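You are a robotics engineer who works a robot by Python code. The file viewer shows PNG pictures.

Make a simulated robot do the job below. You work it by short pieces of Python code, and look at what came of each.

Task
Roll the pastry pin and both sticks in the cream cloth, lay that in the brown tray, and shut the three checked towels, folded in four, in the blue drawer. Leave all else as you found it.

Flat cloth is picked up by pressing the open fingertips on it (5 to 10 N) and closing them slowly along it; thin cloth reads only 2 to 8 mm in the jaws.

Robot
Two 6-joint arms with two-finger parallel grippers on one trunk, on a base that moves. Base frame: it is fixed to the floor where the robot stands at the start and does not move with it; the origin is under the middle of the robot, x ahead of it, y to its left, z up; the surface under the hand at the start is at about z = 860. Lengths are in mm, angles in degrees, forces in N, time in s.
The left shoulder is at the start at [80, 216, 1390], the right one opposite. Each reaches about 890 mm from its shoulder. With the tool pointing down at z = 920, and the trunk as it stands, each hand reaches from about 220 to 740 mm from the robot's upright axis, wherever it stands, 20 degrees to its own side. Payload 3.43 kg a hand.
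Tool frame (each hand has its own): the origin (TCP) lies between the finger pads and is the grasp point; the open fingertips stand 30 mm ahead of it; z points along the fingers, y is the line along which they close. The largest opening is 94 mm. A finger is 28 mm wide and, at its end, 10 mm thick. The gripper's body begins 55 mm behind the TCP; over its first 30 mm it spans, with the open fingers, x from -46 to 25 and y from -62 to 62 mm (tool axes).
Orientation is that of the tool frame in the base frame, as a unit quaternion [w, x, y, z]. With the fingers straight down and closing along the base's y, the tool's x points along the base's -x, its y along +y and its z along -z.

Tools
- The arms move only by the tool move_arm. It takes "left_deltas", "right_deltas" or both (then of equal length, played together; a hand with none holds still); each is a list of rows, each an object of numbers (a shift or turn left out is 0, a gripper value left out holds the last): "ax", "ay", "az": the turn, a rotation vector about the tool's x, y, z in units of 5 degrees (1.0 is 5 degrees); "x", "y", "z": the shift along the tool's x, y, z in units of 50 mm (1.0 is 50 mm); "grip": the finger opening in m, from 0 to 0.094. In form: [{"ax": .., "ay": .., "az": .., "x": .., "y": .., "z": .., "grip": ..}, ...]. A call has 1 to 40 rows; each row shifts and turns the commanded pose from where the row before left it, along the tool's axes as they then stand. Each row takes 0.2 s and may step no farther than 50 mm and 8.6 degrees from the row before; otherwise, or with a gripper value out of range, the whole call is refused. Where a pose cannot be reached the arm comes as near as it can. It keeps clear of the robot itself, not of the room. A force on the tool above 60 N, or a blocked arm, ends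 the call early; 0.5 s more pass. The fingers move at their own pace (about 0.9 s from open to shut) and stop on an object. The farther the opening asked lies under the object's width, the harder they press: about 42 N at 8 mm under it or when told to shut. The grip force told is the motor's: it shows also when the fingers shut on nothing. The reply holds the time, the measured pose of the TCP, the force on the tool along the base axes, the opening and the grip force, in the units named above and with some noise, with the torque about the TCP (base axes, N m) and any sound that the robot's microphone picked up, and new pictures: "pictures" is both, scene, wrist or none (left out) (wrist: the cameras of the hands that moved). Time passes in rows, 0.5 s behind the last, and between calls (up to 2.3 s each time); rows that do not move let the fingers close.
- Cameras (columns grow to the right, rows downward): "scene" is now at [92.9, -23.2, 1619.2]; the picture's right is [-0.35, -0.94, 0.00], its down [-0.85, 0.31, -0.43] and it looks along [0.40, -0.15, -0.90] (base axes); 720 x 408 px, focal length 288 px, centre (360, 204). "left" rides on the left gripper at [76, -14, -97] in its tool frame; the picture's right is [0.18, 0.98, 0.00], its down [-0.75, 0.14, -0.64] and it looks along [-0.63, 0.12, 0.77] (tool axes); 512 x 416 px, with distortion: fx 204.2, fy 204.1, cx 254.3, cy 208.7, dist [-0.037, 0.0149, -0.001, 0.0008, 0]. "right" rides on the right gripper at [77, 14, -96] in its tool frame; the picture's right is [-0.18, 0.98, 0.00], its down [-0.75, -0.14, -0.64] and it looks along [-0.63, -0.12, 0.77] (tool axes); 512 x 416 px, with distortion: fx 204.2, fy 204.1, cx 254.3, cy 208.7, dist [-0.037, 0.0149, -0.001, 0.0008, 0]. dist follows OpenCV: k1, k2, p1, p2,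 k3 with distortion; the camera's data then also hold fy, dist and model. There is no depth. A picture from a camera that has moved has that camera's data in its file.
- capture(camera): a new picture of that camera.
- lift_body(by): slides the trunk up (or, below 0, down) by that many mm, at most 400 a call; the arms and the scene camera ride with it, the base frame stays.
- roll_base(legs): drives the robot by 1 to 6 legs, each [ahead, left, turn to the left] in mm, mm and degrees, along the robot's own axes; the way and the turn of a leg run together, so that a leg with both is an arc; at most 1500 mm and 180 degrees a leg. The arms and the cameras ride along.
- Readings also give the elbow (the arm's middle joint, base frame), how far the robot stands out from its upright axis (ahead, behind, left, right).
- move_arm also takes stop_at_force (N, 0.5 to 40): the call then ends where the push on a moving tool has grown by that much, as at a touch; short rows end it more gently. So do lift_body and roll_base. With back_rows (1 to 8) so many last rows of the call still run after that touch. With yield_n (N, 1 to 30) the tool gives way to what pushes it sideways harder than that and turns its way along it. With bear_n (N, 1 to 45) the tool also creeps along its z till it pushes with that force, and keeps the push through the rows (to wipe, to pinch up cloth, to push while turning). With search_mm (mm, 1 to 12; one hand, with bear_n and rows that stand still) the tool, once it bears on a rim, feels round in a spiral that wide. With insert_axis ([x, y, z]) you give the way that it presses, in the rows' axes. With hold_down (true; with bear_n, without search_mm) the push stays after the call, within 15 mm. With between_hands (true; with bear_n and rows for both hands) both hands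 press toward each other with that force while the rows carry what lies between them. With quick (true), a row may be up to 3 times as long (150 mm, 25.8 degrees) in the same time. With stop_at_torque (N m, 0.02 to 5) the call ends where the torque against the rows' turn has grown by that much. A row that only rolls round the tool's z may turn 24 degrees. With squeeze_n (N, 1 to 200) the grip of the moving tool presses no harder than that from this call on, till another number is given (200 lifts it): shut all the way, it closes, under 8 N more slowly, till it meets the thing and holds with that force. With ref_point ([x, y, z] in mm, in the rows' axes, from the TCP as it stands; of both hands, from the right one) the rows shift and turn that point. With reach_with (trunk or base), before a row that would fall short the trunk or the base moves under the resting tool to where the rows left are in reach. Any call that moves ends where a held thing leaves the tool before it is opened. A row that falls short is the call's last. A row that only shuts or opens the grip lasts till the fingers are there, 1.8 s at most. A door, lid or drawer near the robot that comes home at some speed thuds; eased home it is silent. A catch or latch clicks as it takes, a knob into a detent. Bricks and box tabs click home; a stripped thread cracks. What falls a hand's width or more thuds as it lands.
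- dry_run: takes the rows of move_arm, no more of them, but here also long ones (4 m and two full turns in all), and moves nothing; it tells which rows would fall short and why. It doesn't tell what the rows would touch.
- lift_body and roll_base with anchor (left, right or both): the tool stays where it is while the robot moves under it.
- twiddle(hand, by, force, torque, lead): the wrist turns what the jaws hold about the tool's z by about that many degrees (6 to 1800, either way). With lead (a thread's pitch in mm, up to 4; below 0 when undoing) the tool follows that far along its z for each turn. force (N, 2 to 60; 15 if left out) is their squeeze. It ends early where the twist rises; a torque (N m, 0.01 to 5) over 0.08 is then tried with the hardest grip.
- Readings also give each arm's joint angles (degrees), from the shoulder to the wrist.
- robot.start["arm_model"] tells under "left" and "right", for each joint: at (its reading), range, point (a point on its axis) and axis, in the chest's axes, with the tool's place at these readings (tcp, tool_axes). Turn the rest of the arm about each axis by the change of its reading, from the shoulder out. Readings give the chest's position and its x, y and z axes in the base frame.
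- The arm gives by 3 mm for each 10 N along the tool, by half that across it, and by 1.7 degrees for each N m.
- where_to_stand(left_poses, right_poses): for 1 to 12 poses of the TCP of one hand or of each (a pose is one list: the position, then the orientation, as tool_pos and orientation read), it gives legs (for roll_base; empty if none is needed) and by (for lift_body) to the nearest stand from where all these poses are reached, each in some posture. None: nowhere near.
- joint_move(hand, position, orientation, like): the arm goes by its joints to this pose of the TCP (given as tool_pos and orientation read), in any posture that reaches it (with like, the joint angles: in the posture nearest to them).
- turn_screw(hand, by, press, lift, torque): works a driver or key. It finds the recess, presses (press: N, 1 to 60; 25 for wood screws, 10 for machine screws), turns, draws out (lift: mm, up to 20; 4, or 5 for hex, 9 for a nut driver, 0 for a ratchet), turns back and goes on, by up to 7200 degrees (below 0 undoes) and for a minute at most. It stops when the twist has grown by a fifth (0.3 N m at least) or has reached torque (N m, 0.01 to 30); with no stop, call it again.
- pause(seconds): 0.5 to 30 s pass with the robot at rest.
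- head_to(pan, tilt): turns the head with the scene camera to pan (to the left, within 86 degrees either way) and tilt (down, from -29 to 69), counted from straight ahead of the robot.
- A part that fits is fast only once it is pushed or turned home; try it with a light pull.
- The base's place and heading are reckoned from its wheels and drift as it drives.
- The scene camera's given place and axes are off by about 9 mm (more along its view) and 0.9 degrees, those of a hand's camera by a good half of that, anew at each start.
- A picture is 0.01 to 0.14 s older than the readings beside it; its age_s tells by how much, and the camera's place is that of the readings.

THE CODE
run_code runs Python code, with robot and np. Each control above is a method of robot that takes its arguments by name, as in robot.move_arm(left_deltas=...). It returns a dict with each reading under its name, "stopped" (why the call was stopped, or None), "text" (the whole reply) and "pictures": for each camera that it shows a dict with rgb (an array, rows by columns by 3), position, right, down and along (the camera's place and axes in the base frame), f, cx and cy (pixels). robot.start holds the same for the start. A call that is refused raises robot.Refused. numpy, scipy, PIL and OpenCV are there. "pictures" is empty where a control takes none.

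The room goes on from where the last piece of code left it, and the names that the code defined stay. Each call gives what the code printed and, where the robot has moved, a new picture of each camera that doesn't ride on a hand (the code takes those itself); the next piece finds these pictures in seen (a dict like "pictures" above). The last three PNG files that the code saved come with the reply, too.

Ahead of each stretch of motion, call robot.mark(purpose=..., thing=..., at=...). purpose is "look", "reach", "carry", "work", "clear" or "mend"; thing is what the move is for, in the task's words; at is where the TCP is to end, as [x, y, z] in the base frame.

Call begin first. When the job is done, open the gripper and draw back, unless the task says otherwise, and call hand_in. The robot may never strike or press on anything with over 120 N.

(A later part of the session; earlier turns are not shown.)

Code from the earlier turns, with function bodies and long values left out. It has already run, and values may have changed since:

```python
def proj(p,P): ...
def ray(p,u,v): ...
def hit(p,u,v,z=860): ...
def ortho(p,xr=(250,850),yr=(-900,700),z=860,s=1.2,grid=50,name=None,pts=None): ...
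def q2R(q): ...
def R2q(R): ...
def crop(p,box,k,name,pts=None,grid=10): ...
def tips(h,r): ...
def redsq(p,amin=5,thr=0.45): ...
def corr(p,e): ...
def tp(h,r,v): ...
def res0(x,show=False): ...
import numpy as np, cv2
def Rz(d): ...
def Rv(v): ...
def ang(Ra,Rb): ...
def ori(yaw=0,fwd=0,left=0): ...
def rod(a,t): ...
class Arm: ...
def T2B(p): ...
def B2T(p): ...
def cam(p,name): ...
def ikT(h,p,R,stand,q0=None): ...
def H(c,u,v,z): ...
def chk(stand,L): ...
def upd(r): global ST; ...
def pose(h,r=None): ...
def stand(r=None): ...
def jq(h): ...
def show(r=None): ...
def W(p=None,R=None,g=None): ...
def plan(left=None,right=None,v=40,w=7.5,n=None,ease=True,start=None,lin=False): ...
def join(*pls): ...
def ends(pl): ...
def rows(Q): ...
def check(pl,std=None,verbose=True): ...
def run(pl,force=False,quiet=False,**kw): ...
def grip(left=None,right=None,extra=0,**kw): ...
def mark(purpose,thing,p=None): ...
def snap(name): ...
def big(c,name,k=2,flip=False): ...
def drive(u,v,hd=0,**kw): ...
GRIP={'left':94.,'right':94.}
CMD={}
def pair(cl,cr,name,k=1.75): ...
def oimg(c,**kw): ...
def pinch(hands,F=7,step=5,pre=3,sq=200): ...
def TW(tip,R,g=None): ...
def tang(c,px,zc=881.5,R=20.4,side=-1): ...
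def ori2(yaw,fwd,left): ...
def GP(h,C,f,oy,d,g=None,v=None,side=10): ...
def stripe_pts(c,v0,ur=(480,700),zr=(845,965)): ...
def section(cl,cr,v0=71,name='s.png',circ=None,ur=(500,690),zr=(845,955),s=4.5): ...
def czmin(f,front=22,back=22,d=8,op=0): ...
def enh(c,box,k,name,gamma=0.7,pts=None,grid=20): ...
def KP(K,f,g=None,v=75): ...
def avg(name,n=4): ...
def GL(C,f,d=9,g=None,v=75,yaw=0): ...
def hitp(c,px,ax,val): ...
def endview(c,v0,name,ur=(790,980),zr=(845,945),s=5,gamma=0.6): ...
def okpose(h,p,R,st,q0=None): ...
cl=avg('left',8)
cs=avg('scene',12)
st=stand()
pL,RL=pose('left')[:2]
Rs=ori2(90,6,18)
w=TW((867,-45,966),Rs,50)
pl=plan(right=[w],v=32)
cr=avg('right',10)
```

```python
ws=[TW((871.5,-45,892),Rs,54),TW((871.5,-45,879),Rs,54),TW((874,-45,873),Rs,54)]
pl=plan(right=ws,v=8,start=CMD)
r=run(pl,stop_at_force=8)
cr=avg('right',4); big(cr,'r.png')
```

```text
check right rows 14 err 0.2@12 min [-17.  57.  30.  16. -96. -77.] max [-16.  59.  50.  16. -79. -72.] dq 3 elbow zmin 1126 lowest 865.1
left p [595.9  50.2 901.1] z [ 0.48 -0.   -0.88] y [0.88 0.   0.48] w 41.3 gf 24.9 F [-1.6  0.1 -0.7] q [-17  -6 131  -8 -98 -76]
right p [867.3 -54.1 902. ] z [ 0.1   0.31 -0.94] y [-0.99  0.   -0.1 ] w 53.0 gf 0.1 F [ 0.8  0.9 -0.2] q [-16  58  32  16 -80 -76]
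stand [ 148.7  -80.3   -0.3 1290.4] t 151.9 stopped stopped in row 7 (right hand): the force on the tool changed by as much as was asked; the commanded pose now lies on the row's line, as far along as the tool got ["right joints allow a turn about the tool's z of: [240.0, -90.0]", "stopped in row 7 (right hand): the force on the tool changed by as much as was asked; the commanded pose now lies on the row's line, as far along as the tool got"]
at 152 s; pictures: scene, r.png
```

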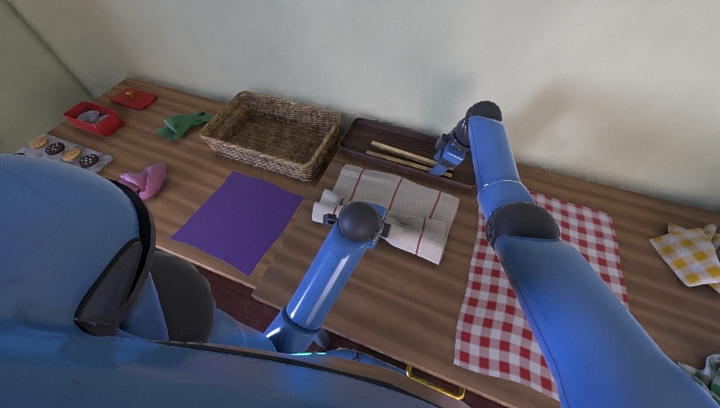

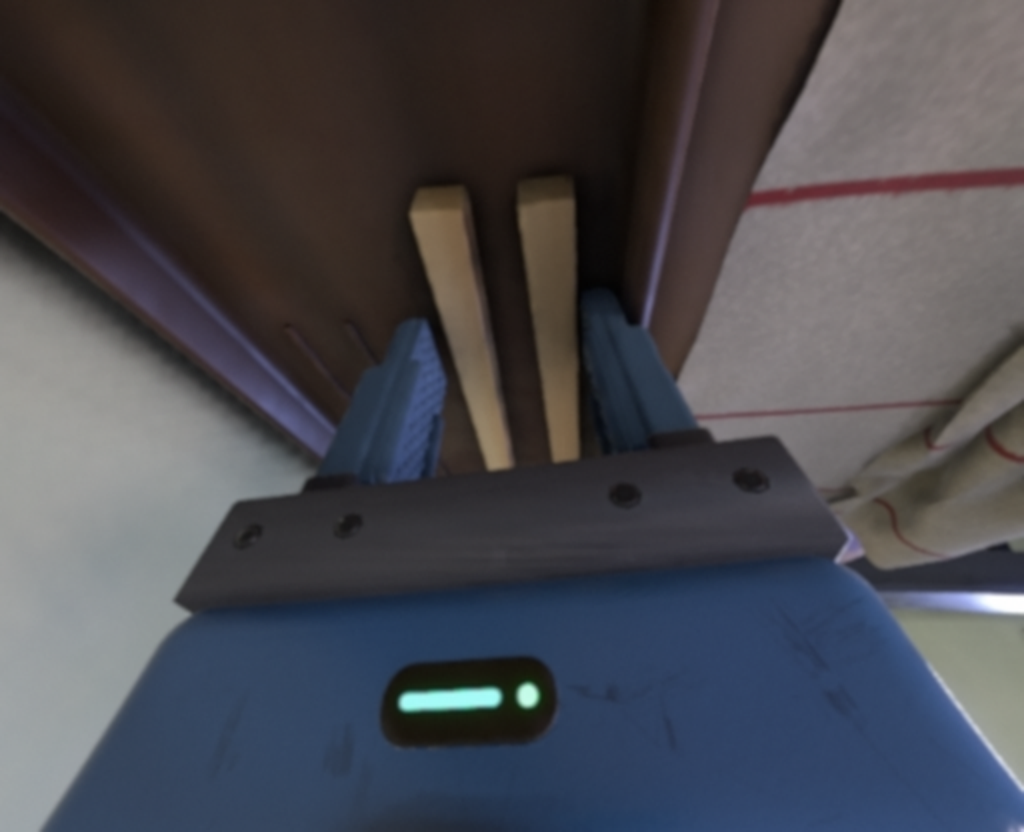

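```python
pl=plan(right=[TW((874,-45,872.6),Rs,44)],n=2)
r=run(pl,quiet=True)
r=grip(right=0,squeeze_n=30)
cr=avg('right',4); big(cr,'r.png')
```

```text
left p [597.   50.6 901.2] z [ 0.49 -0.   -0.87] y [0.87 0.   0.49] w 41.3 gf 24.8 F [ 0.1  1.3 -1.9] q [-17  -6 131  -8 -97 -76]
right p [870.7 -53.9 900.9] z [ 0.1   0.31 -0.95] y [-0.99  0.   -0.11] w 26.9 gf 27.1 F [-0.   1.2  0.9] q [-16  60  29  16 -78 -77]
stand [ 149.4  -80.    -0.4 1290.6] t 158.1 stopped None ["right joints allow a turn about the tool's z of: [240.0, -90.0]"]
at 158 s; pictures: scene, r.png
```

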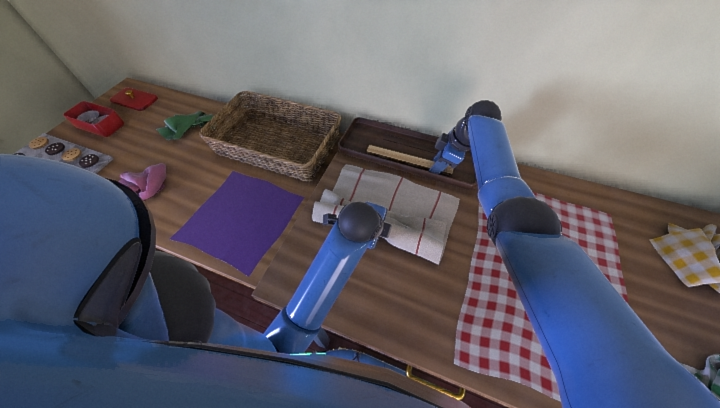

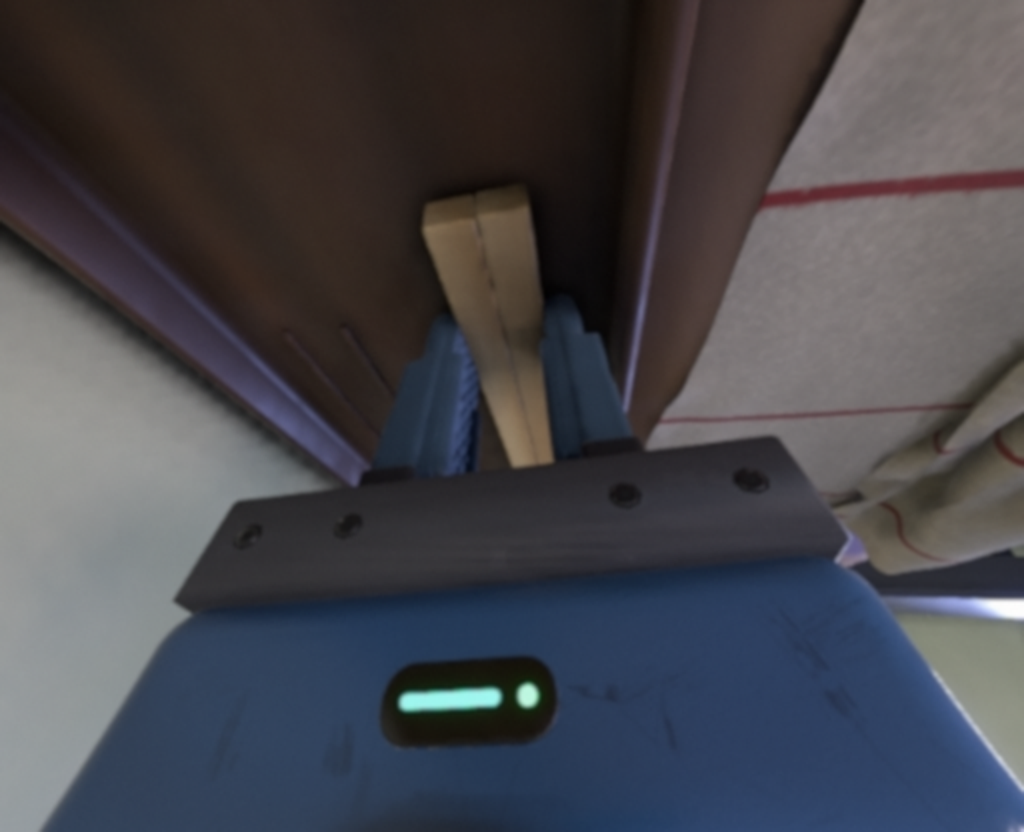

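```python
ws=[TW((872,-45,905),Rs),TW((840,-42,928),Rs),TW((782,-38,925),Rs)]
mark('mend','sticks',ws[-1][0])
pl=plan(right=ws,v=18,start=CMD)
r=run(pl)
st=stand(); s2=(st[0],st[1],st[2],1490)
print(okpose('right',ws[-1][0],Rs,s2), okpose('left',*pose('left')[:2],s2))
cr=avg('right',4); big(cr,'r.png')
```

```text
check right rows 9 err 0.2@1 min [ -20.   40.   29.   16. -105.  -77.] max [-16.  60.  77.  16. -78. -66.] dq 9 elbow zmin 1038 lowest 867.6
left p [597.1  50.6 901.2] z [ 0.49 -0.   -0.87] y [0.87 0.   0.49] w 41.3 gf 24.9 F [-0.2  0.9 -1. ] q [-17  -6 131  -8 -97 -76]
right p [779.  -47.3 952.2] z [ 0.1   0.3  -0.95] y [-0.99 -0.   -0.1 ] w 26.9 gf 27.4 F [ 1.9  1.8 -0.6] q [ -20   40   76   15 -104  -66]
stand [ 149.6  -80.    -0.4 1290.6] t 160.6 stopped None ["right joints allow a turn about the tool's z of: [230.0, -100.0]"]
True True
at 161 s; pictures: scene, r.png
```

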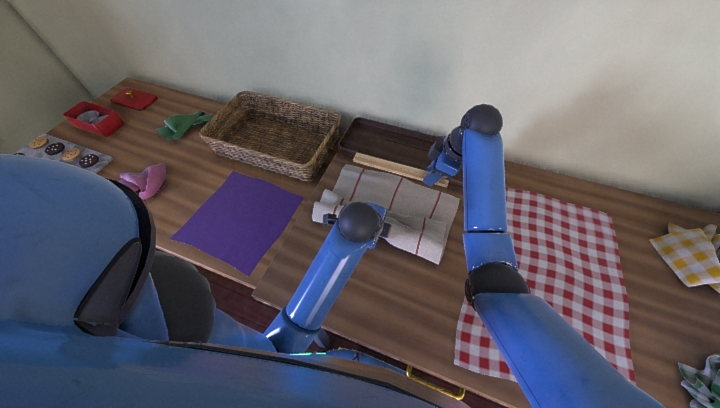

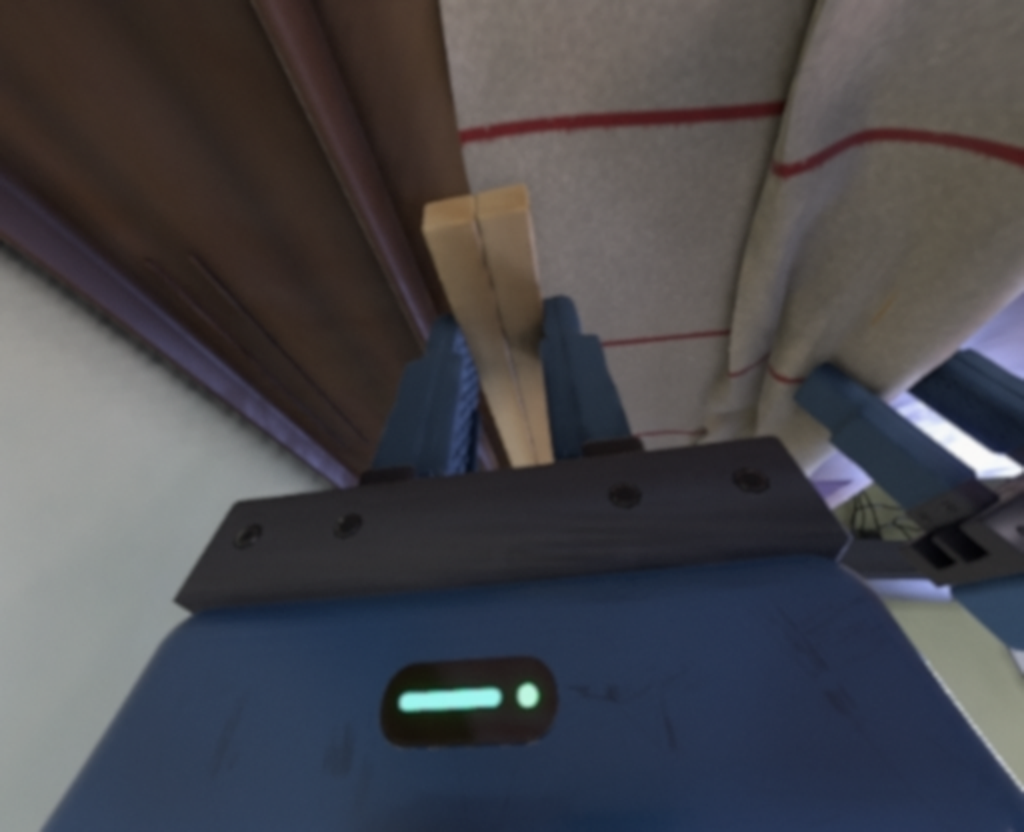

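```python
mark('mend','pastry pin',GL((608,882.5),-28,4,v=50)[0])
upd(robot.lift_body(by=200,anchor='both')); show()
p,R=pose('left')[:2]; print('pin',p+R[:,2]*22)
```

```text
left p [597.   50.6 901.1] z [ 0.49 -0.   -0.87] y [ 0.87 -0.    0.49] w 41.3 gf 24.7 F [0.  1.4 1.2] q [-17 -12 100 -10 -60 -70]
right p [778.5 -47.4 951.7] z [ 0.1   0.3  -0.95] y [-0.99 -0.   -0.1 ] w 26.9 gf 27.5 F [ 0.6  1.1 -1.4] q [-20  38  44  16 -71 -75]
stand [ 149.5  -80.    -0.4 1490.8] t 164.2 stopped None []
pin [607.71807003  50.52874377 881.88619412]
at 164 s; pictures: scene
```

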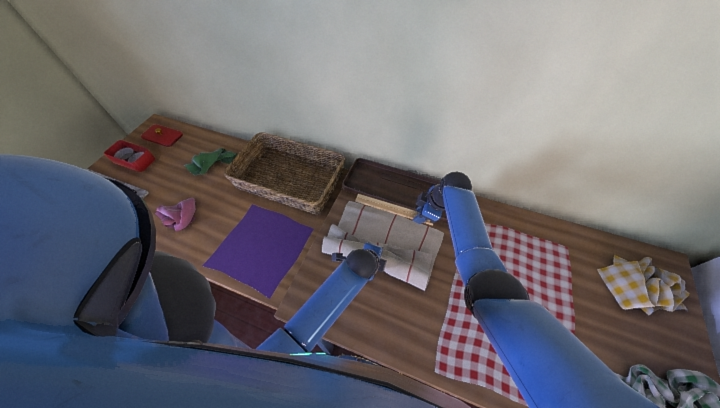

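```python
C=(607.7,883.0)
r=grip(left=49)
ws=[GL(C,20,5,v=50),GL(C,0,4,v=50),GL(C,-14,4,v=50),GL(C,-28,3.5,v=50)]
pl=plan(left=ws,v=25,w=7)
r=run(pl)
cr=avg('right',4); cl=avg('left',4); pair(cl,cr,'p.png')
```

```text
left p [599.2  50.5 903.1] z [ 0.49 -0.   -0.87] y [ 0.87 -0.    0.49] w 49.0 gf 0.1 F [0.6 0.8 3.3] q [-17 -12 100 -10 -60 -70]
right p [778.8 -47.4 951.8] z [ 0.1   0.3  -0.95] y [-0.99 -0.   -0.1 ] w 26.9 gf 27.0 F [ 0.3  1.2 -1.4] q [-20  38  44  16 -71 -75]
stand [ 149.5  -80.1   -0.4 1490.7] t 167.0 stopped None ["left joints allow a turn about the tool's z of: [100.0, -240.0]"]
 check left rows 10 err 0.0@9 min [ -17.  -11.   55.  -10. -108.  -80.] max [-10.  25. 100.   5. -60. -70.] dq 8 elbow zmin 1127 lowest 860.0
left p [618.5  49.5 904.4] z [-0.47  0.   -0.88] y [ 0.88  0.   -0.47] w 49.2 gf 0.1 F [-1.9  0.6  1.3] q [ -10   25   55    5 -108  -80]
right p [779.  -47.4 951.8] z [ 0.1   0.3  -0.95] y [-0.99 -0.   -0.1 ] w 26.9 gf 27.6 F [ 0.3  1.1 -1.5] q [-20  38  44  16 -71 -75]
stand [ 149.9  -80.1   -0.3 1490.6] t 169.4 stopped None ["left joints allow a turn about the tool's z of: [90.0, -250.0]"]
at 170 s; pictures: scene, p.png
```

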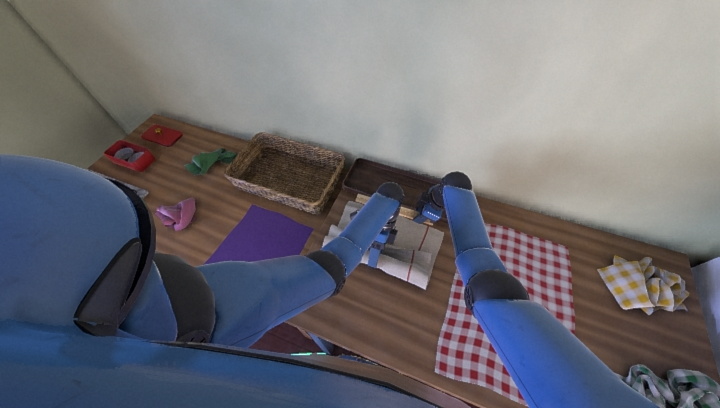

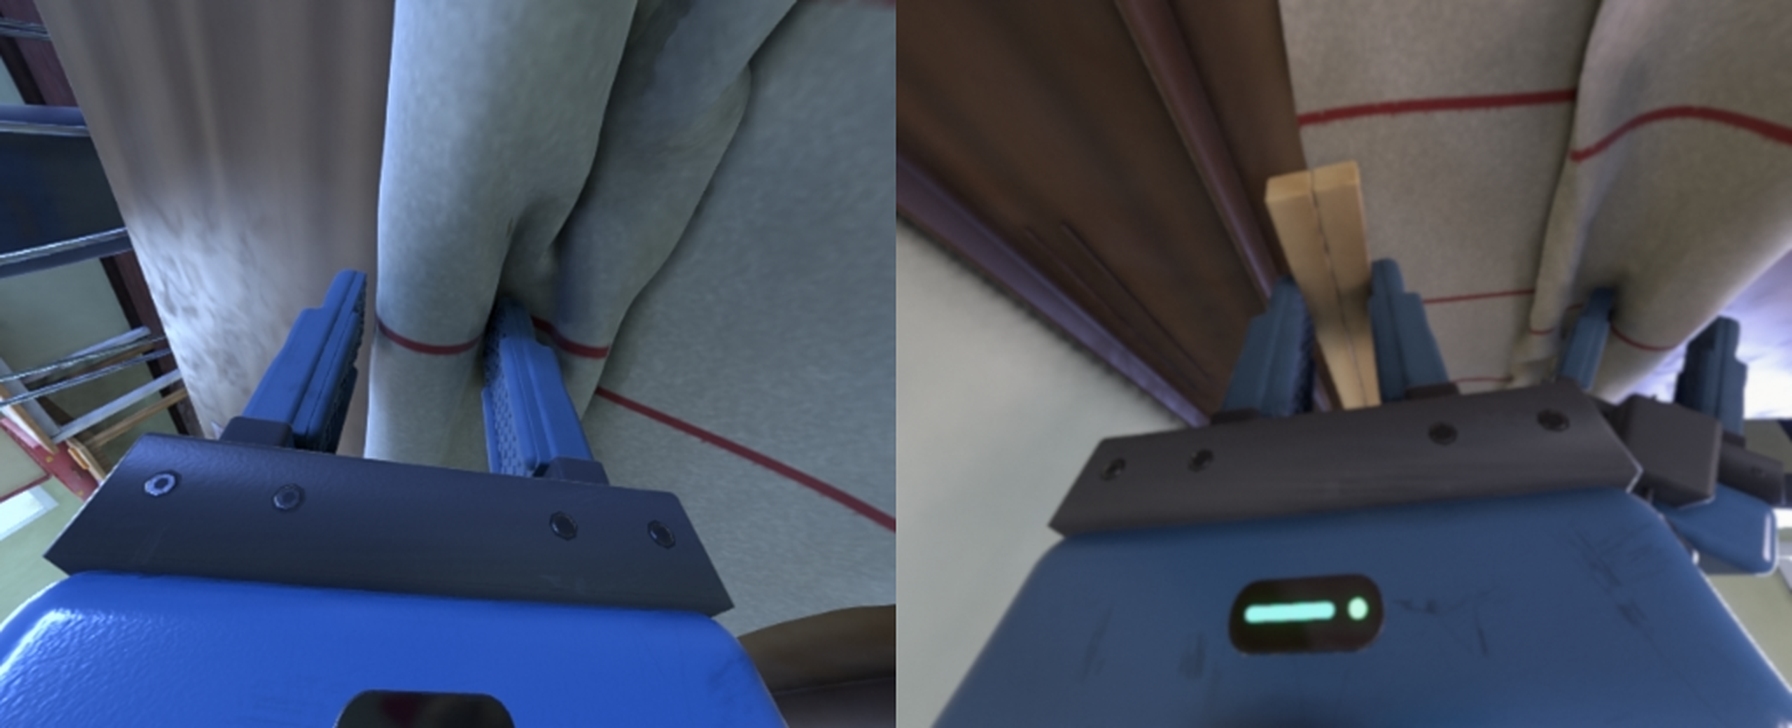

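```python
r=grip(left=0,squeeze_n=28)
p,R=pose('left')[:2]; C0=p+R[:,2]*26.5; print(C0)
ws=[GL((C0[0]-21.5*np.radians(f+28),883.5),f,3.5,v=50) for f in (-14,0,15,30)]
pl=plan(left=ws,v=25,w=7)
if GRIP is not None: pass
r=run(pl)
cr=avg('right',4); cl=avg('left',4); pair(cl,cr,'p.png')
```

```text
left p [618.1  50.1 903.7] z [-0.47  0.   -0.88] y [ 0.88 -0.   -0.47] w 41.5 gf 17.8 F [-2.2  0.2 -0.3] q [ -10   25   55    5 -108  -80]
right p [778.8 -47.1 952.1] z [ 0.1   0.3  -0.95] y [-0.99 -0.   -0.1 ] w 26.9 gf 27.8 F [ 0.4  1.1 -1.4] q [-20  38  44  16 -71 -75]
stand [ 149.5  -79.9   -0.3 1490.6] t 172.4 stopped None ["left joints allow a turn about the tool's z of: [90.0, -250.0]"]
[605.50590434  50.17900238 880.36838356]
 check left rows 10 err 0.0@2 min [ -19.  -16.   55.  -11. -108.  -80.] max [-10.  25. 104.   5. -60. -67.] dq 9 elbow zmin 1127 lowest 872.5
left p [570.4  50.1 906.9] z [ 0.5   0.   -0.87] y [ 0.87 -0.    0.5 ] w 41.3 gf 25.1 F [ 1.2  0.4 -2.7] q [-20 -16 104 -11 -60 -67]
right p [779.1 -47.2 951.8] z [ 0.1   0.3  -0.95] y [-0.99 -0.   -0.1 ] w 26.9 gf 27.5 F [-0.2  0.  -1.5] q [-20  38  44  16 -71 -75]
stand [ 150.   -79.9   -0.4 1490.6] t 175.0 stopped None ["left joints allow a turn about the tool's z of: [100.0, -240.0]"]
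at 175 s; pictures: scene, p.png
```

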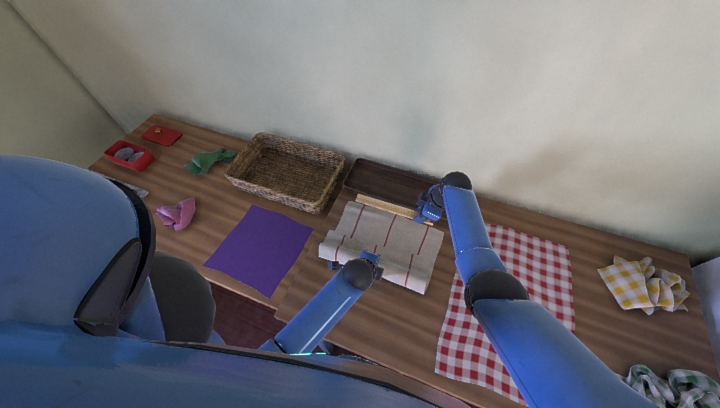

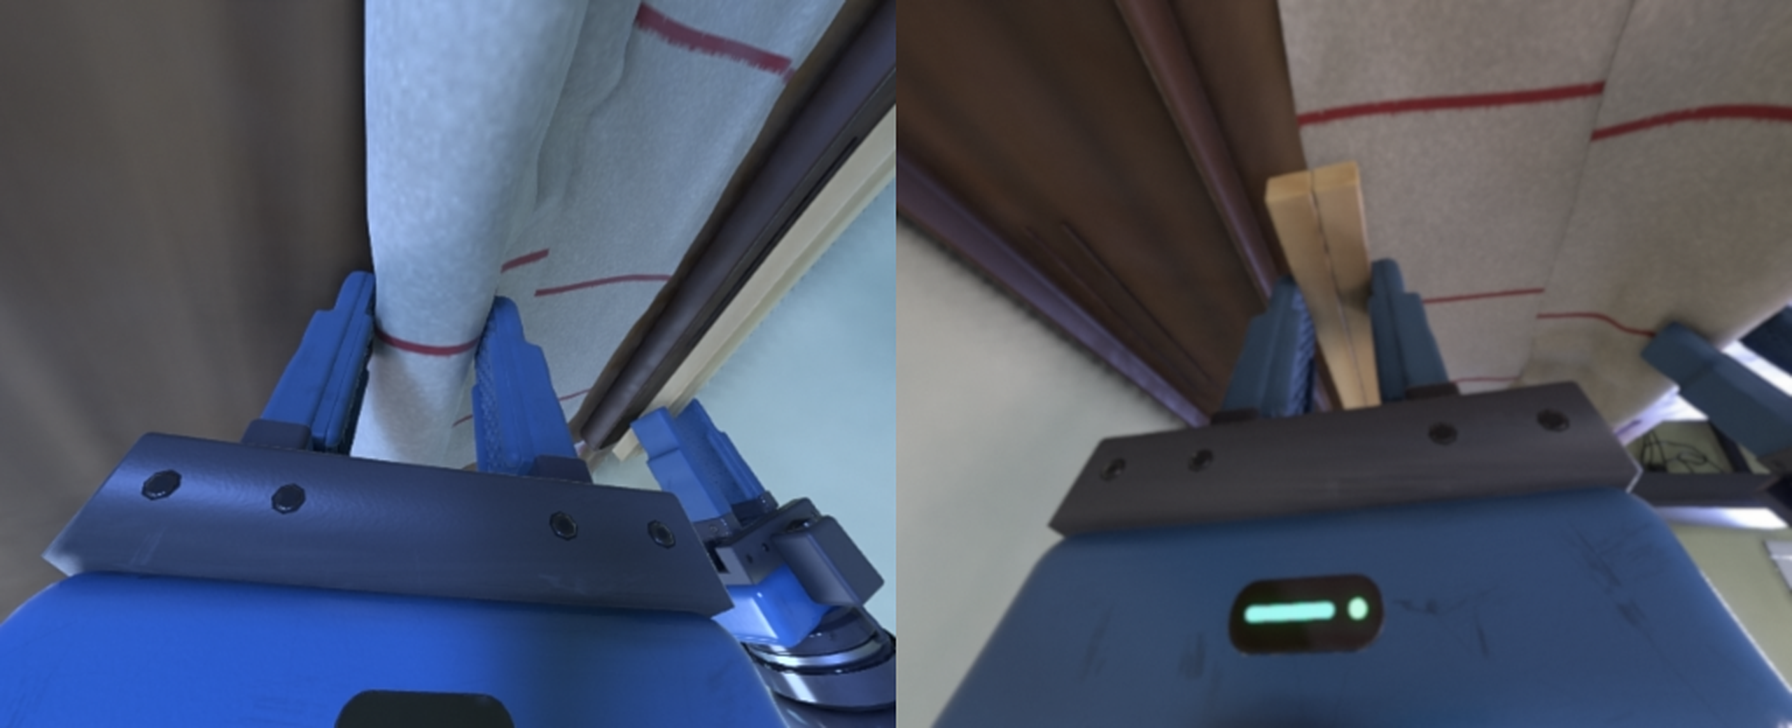

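```python
cr=avg('right',10); cl=avg('left',10); cs=avg('scene',8)
for px in [(404,47),(398,77),(370,165),(366,180)]:
    print('R',px,hit(cr,*px,863))
for px in [(365,10),(313,146),(307,167)]:
    print('L',px,hit(cl,*px,863))
_=ortho(cs,(500,850),(-200,280),z=863,s=2.2,grid=25,name='o.png')
_=ortho(cr,(560,820),(-130,200),z=863,s=3,grid=20,name='o2.png')
```

```text
R (404, 47) [679.38475339 -76.84171606 863.        ]
R (398, 77) [675.74912714 -58.18118757 863.        ]
R (370, 165) [669.21238015  33.00696852 863.        ]
R (366, 180) [666.45952685  58.77554497 863.        ]
L (365, 10) [660.49451749 151.31391124 863.        ]
L (313, 146) [661.07951461  62.42694183 863.        ]
L (307, 167) [664.01896076  41.00533451 863.        ]
at 178 s; pictures: o.png, o2.png
```

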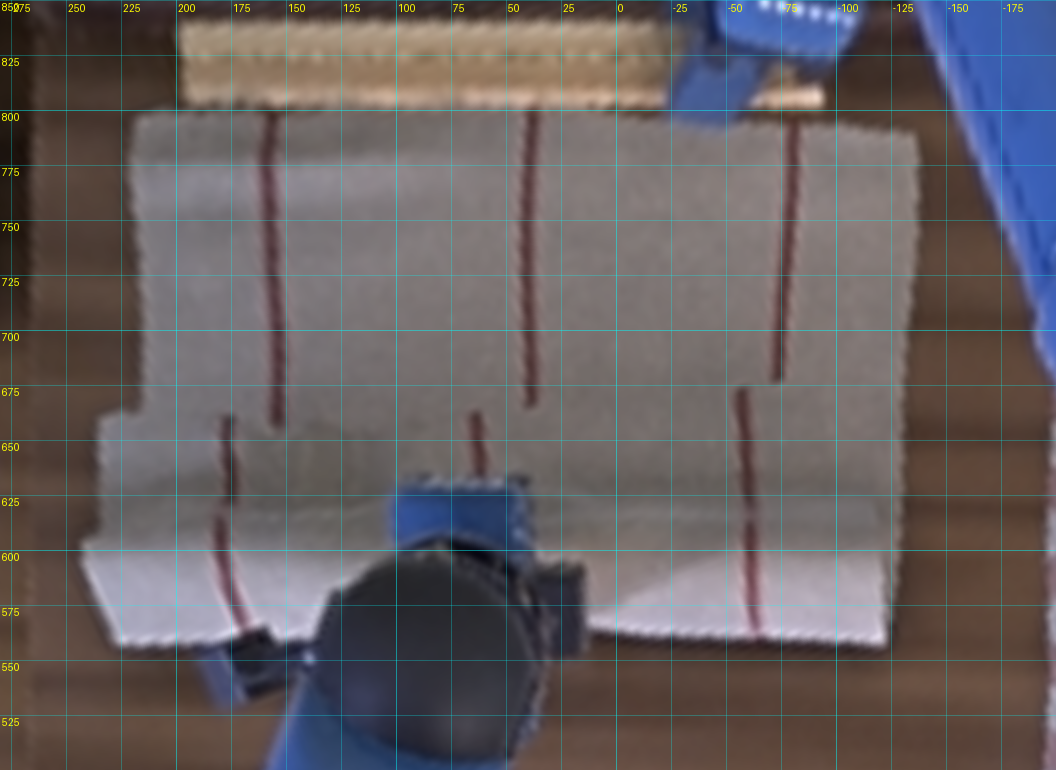

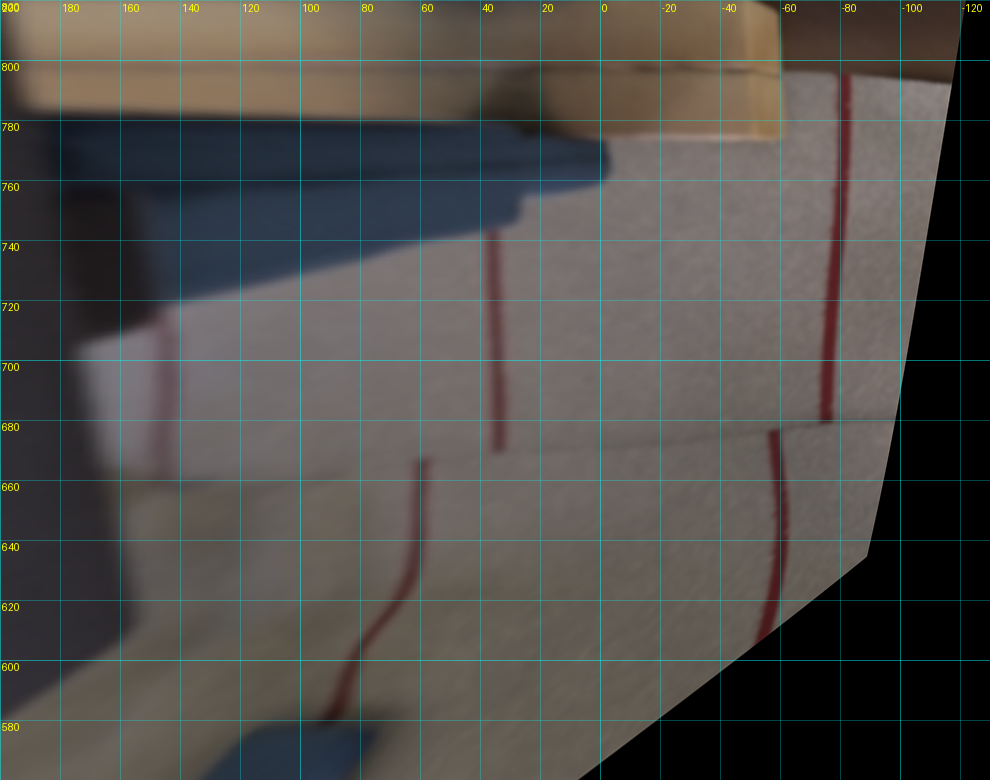

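```python
p,R=pose('left')[:2]; C0=p+R[:,2]*25; print(C0)
C=(C0[0],884.0)
r=grip(left=50)
ws=[GL(C,20,4,v=50),GL(C,0,4,v=50),GL(C,-14,3.5,v=50),GL((C[0]-3,885),-28,3,v=50)]
pl=join(plan(left=ws,v=25,w=7),None) if False else plan(left=ws+[GL((C[0]-13,885),-28,3,v=50),GL((C[0]-23,885),-28,3,v=50)],v=8,w=7)
r=run(pl)
cr=avg('right',6); cl=avg('left',6); pair(cl,cr,'p.png')
cs=avg('scene',6)
_=ortho(cs,(480,850),(-200,280),z=863,s=2.2,grid=25,name='o.png')
```

```text
[582.9292698   50.11431755 885.25246465]
left p [570.4  49.8 906.5] z [ 0.5   0.   -0.87] y [ 0.87 -0.    0.5 ] w 50.4 gf 0.0 F [ 0.2  0.8 -1.1] q [-20 -16 104 -11 -60 -67]
right p [778.8 -47.2 951.9] z [ 0.1   0.3  -0.95] y [-0.99 -0.   -0.1 ] w 26.9 gf 27.4 F [-0.3  0.2 -1.6] q [-20  38  44  16 -71 -75]
stand [ 149.5  -79.9   -0.3 1490.6] t 181.2 stopped None ["left joints allow a turn about the tool's z of: [100.0, -240.0]"]
 check left rows 13 err 0.2@10 min [ -19.  -16.   65.  -11. -113.  -79.] max [-10.  19. 104.   6. -60. -67.] dq 9 elbow zmin 1127 lowest 863.0
left p [572.6  49.5 909.3] z [-0.46 -0.   -0.89] y [ 0.89  0.   -0.46] w 50.4 gf 0.2 F [ 0.6 -0.9  0.8] q [ -11   15   71    6 -113  -78]
right p [779.1 -47.3 951.8] z [ 0.1   0.3  -0.95] y [-0.99 -0.   -0.1 ] w 26.9 gf 27.3 F [-0.3  0.  -1.5] q [-20  38  44  16 -71 -75]
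stand [ 150.   -80.    -0.4 1490.6] t 184.2 stopped None ["left joints allow a turn about the tool's z of: [90.0, -250.0]"]
at 185 s; pictures: scene, p.png, o.png
```

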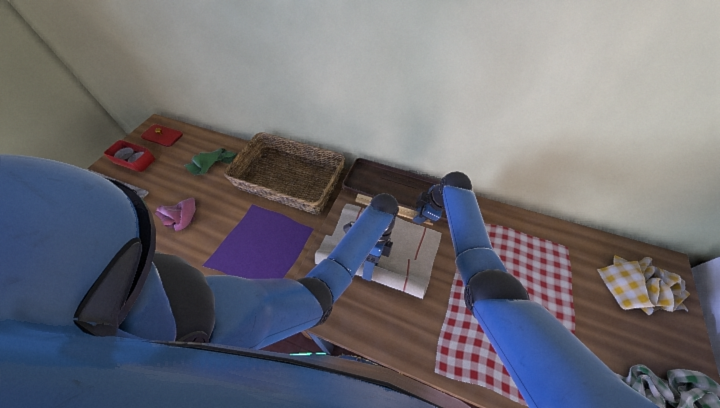

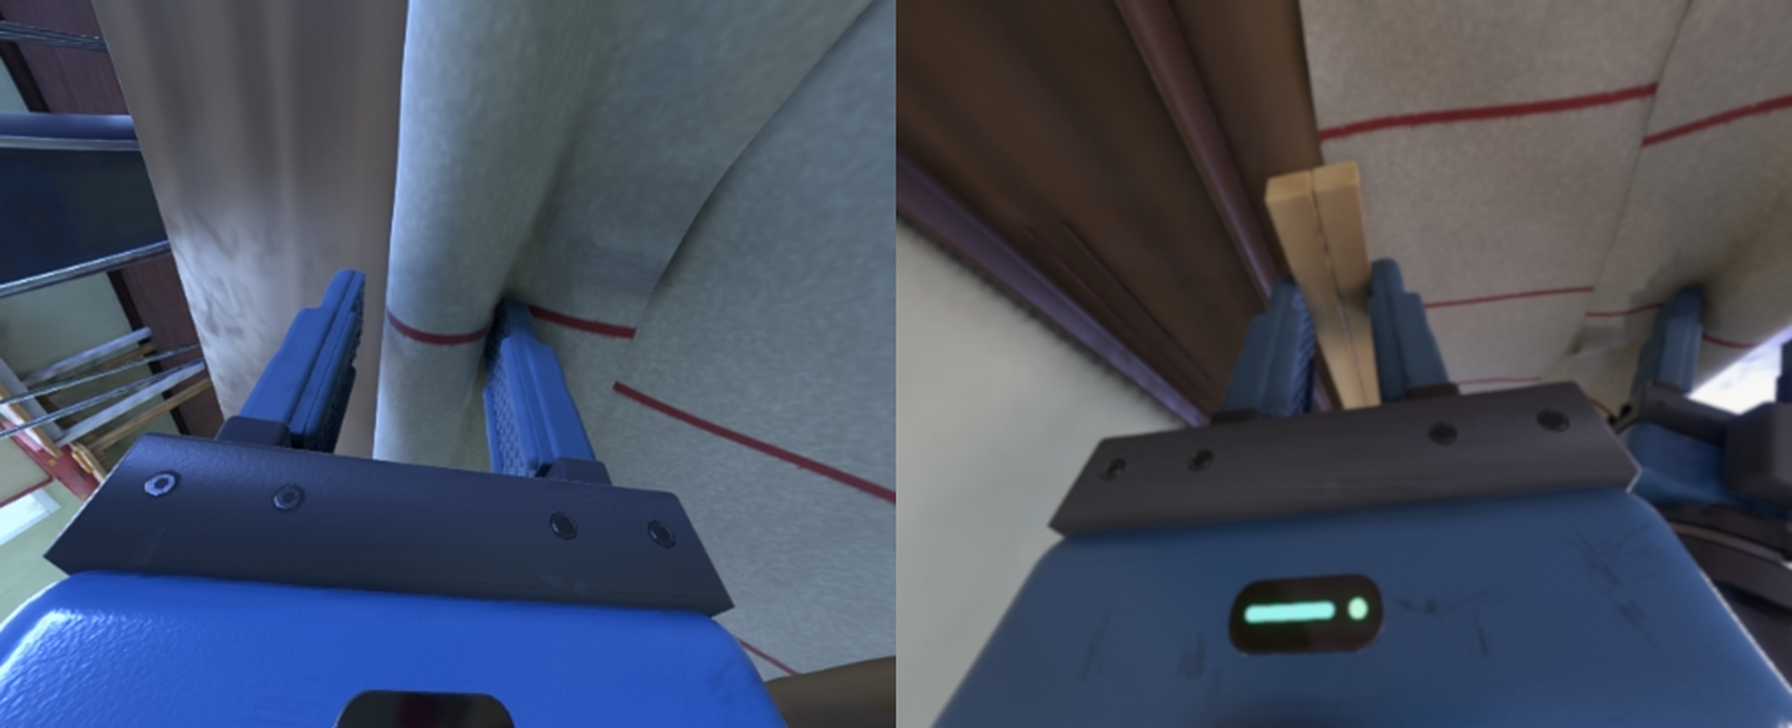

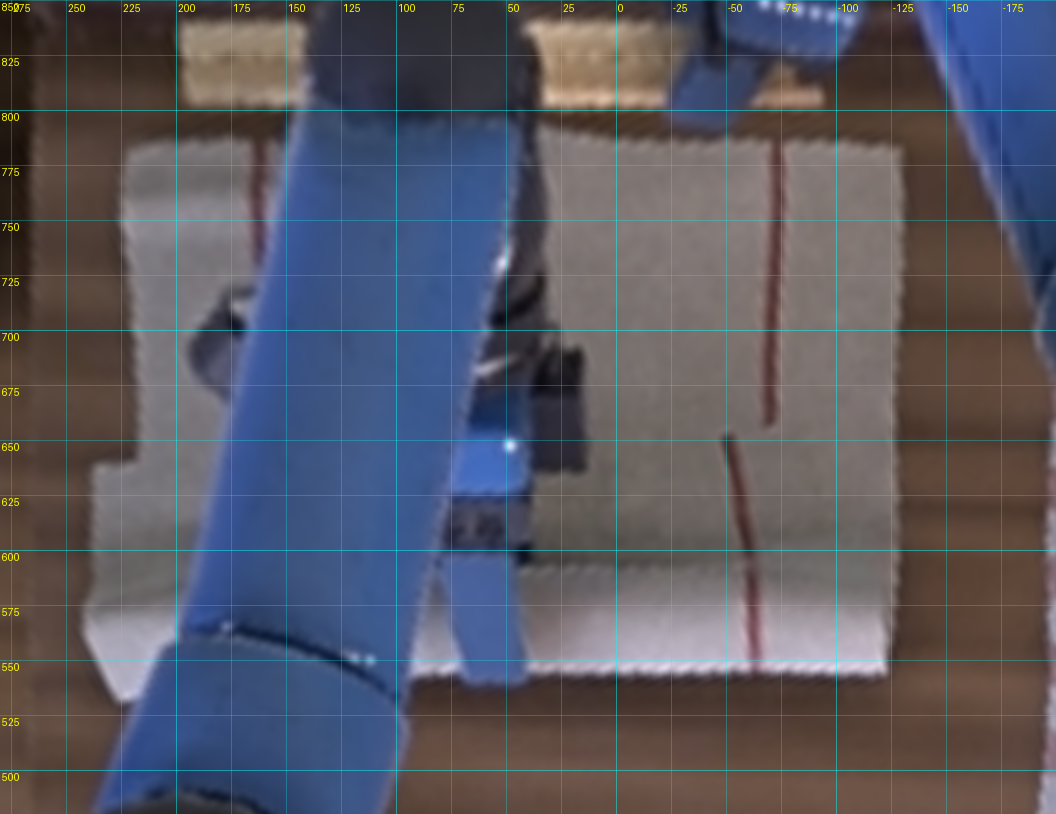

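```python
cl=avg('left',10)
for px in [(362,190),(352,220),(410,100),(480,15)]:
    print('L',px,hit(cl,*px,863))
for px in [(434,52),(427,80),(398,166),(395,179)]:
    print('R',px,hit(cr,*px,863))
# pin silhouette (front side)
for px in [(232,5),(226,100),(220,180),(215,255)]:
    o=cl['position']; d=ray(cl,*px); d=np.array(d).reshape(-1)[-3:]
    n=np.array([d[2],-d[0]]); n/=np.linalg.norm(n)
    # circle radius 22.3 at z 883 tangent
    for s in (1,-1):
        u=o[0]+(s*22.3-(883-o[2])*n[1])/n[0]
        print(px,s,round(u,1),end='; ')
    print('v',hit(cl,*px,890)[1])
p,R=pose('left')[:2]; print(p+R[:,2]*27)
```

```text
L (362, 190) [629.77244965  65.62630052 863.        ]
L (352, 220) [634.87478396  42.66943109 863.        ]
L (410, 100) [626.21104805 116.5353978  863.        ]
L (480, 15) [630.96508866 146.03900077 863.        ]
R (434, 52) [659.81014996 -70.97561078 863.        ]
R (427, 80) [655.10383922 -53.11508293 863.        ]
R (398, 166) [639.69299011  37.87636404 863.        ]
R (395, 179) [634.37501707  60.36369996 863.        ]
(232, 5) 1 509.8; (232, 5) -1 563.1; v 133.4078204647318
(226, 100) 1 511.8; (226, 100) -1 564.7; v 96.25196274986446
(220, 180) 1 513.4; (220, 180) -1 566.0; v 45.75207821160579
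(215, 255) 1 516.4; (215, 255) -1 568.4; v -37.242990132539376
[560.04050253  49.47197248 885.38294148]
at 188 s; pictures: none, as the robot has not moved
```

```python
pl=plan(left=[GL((564,883),-28,3.5,g=46,v=50)],n=1); r=run(pl,quiet=True)
r=grip(left=0,squeeze_n=28)
p,R=pose('left')[:2]; C0=p+R[:,2]*26.5; print(C0)
ws=[GL((C0[0]-21.5*np.radians(f+28),882.8),f,3.5,v=50) for f in (-14,0,15,30)]
pl=plan(left=ws,v=25,w=7); r=run(pl)
cl=avg('left',6); cr=avg('right',4)
for px in []: pass
pair(cl,cr,'p.png')
cs=avg('scene',6)
_=ortho(cs,(480,850),(-200,280),z=863,s=2.2,grid=25,name='o.png')
```

```text
left p [576.6  50.2 905.5] z [-0.47  0.   -0.88] y [ 0.88  0.   -0.47] w 41.3 gf 25.2 F [-2.5 -1.6  3. ] q [ -11   16   68    5 -112  -78]
right p [778.7 -47.3 952.1] z [ 0.1   0.3  -0.95] y [-0.99 -0.   -0.1 ] w 26.9 gf 27.9 F [-0.2  0.  -1.6] q [-20  38  44  16 -71 -75]
stand [ 149.3  -80.    -0.3 1490.6] t 191.9 stopped None ["left joints allow a turn about the tool's z of: [90.0, -250.0]"]
[564.05320188  50.33017515 882.16934098]
 check left rows 10 err 0.0@9 min [ -23.  -22.   68.  -13. -112.  -78.] max [-11.  17. 108.   5. -59. -62.] dq 8 elbow zmin 1127 lowest 874.3
left p [528.6  50.  905.2] z [ 0.5   0.   -0.86] y [ 0.86 -0.    0.5 ] w 41.3 gf 25.4 F [ 1.5 -0.7  1.5] q [-23 -22 108 -14 -59 -62]
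right p [778.7 -47.3 952.1] z [ 0.1   0.3  -0.95] y [-0.99 -0.   -0.1 ] w 26.9 gf 27.4 F [-0.5 -0.  -1.5] q [-20  38  44  16 -71 -75]
stand [ 149.3  -80.    -0.4 1490.6] t 194.4 stopped None ["left joints allow a turn about the tool's z of: [110.0, -230.0]"]
at 195 s; pictures: scene, p.png, o.png
```

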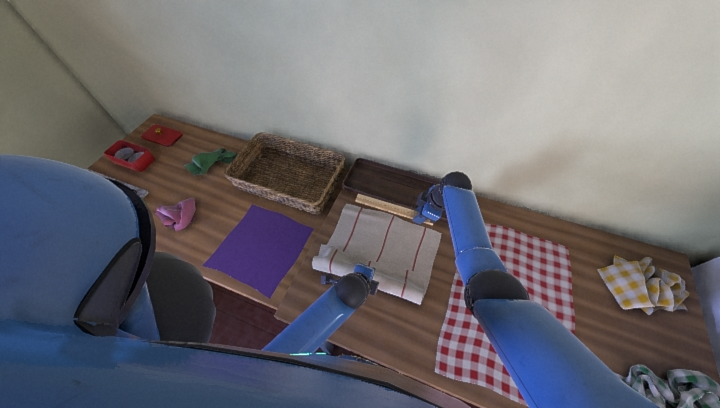

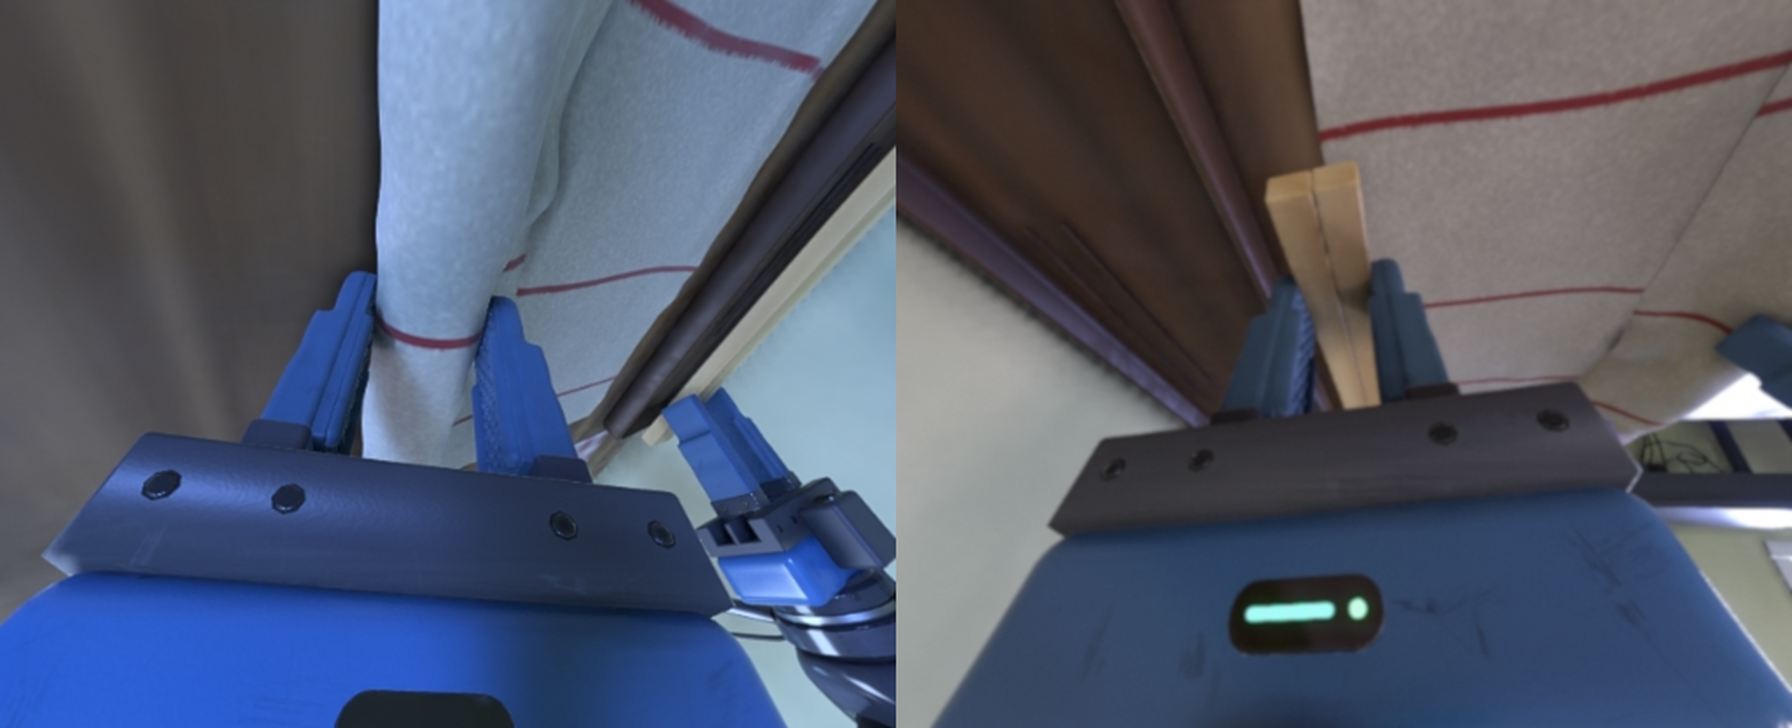

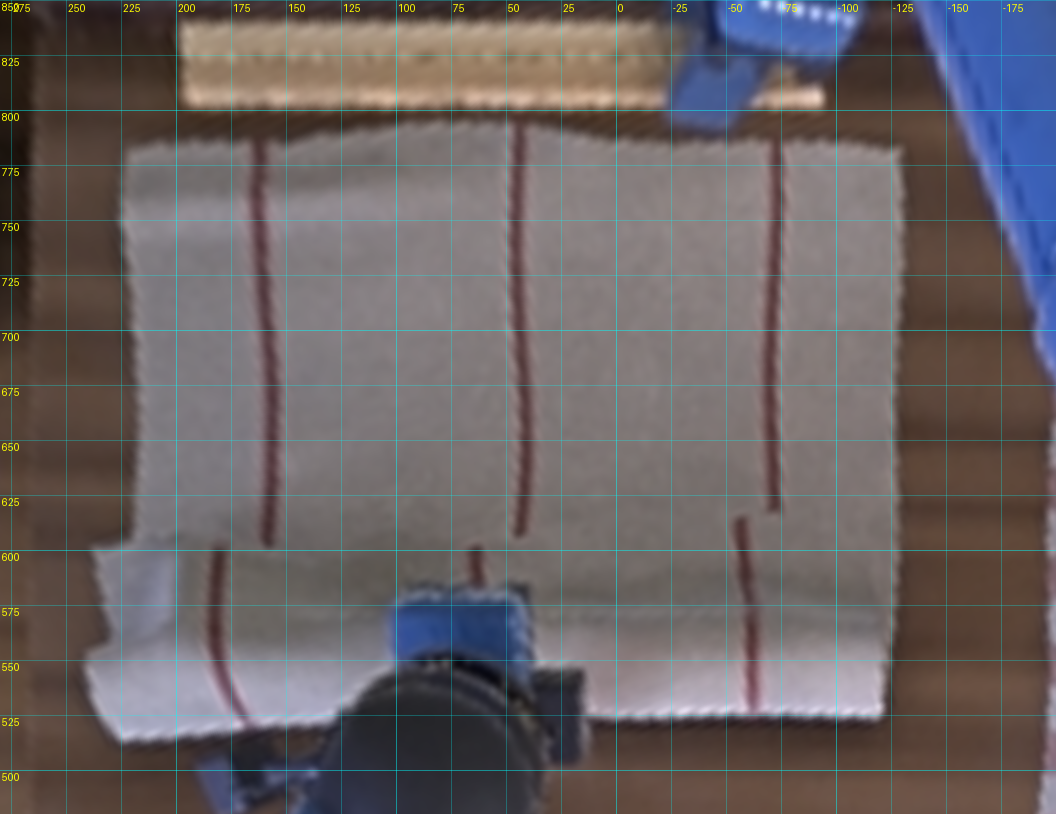

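```python
p,R=pose('left')[:2]; C0=p+R[:,2]*25.5; print(C0)
C=(C0[0],883.0)
r=grip(left=49); 
ws=[GL(C,20,4,v=50),GL(C,0,5,v=50),GL(C,-13,5,v=50),GL(C,-25,5,v=50)]
pl=plan(left=ws,v=25,w=7); r=run(pl,quiet=True)
cl=avg('left',6)
for px in []: pass
big(cl,'l.png'); show()
```

```text
[541.48948088  50.02656622 883.17043048]
left p [529.   50.2 904.9] z [ 0.5  -0.   -0.87] y [0.87 0.   0.5 ] w 49.4 gf 0.0 F [ 2.1 -0.7  0.5] q [-23 -22 108 -14 -59 -62]
right p [778.9 -47.2 952. ] z [ 0.1   0.3  -0.95] y [-0.99 -0.   -0.1 ] w 26.9 gf 27.6 F [-0.4  0.1 -1.6] q [-20  38  44  16 -71 -75]
stand [ 149.6  -79.9   -0.4 1490.6] t 198.0 stopped None ["left joints allow a turn about the tool's z of: [110.0, -230.0]"]
left p [551.9  49.4 906.4] z [-0.42  0.   -0.91] y [ 0.91 -0.   -0.42] w 49.4 gf 0.5 F [-1.2 -0.1  1.4] q [ -12   10   78    5 -112  -77]
right p [779.  -47.4 951.8] z [ 0.1   0.3  -0.95] y [-0.99 -0.   -0.1 ] w 26.9 gf 27.6 F [-0.4  0.2 -1.7] q [-20  38  44  16 -71 -75]
stand [ 149.9  -80.    -0.3 1490.6] t 200.5 stopped None ["left joints allow a turn about the tool's z of: [90.0, -250.0]"]
at 201 s; pictures: scene, l.png
```

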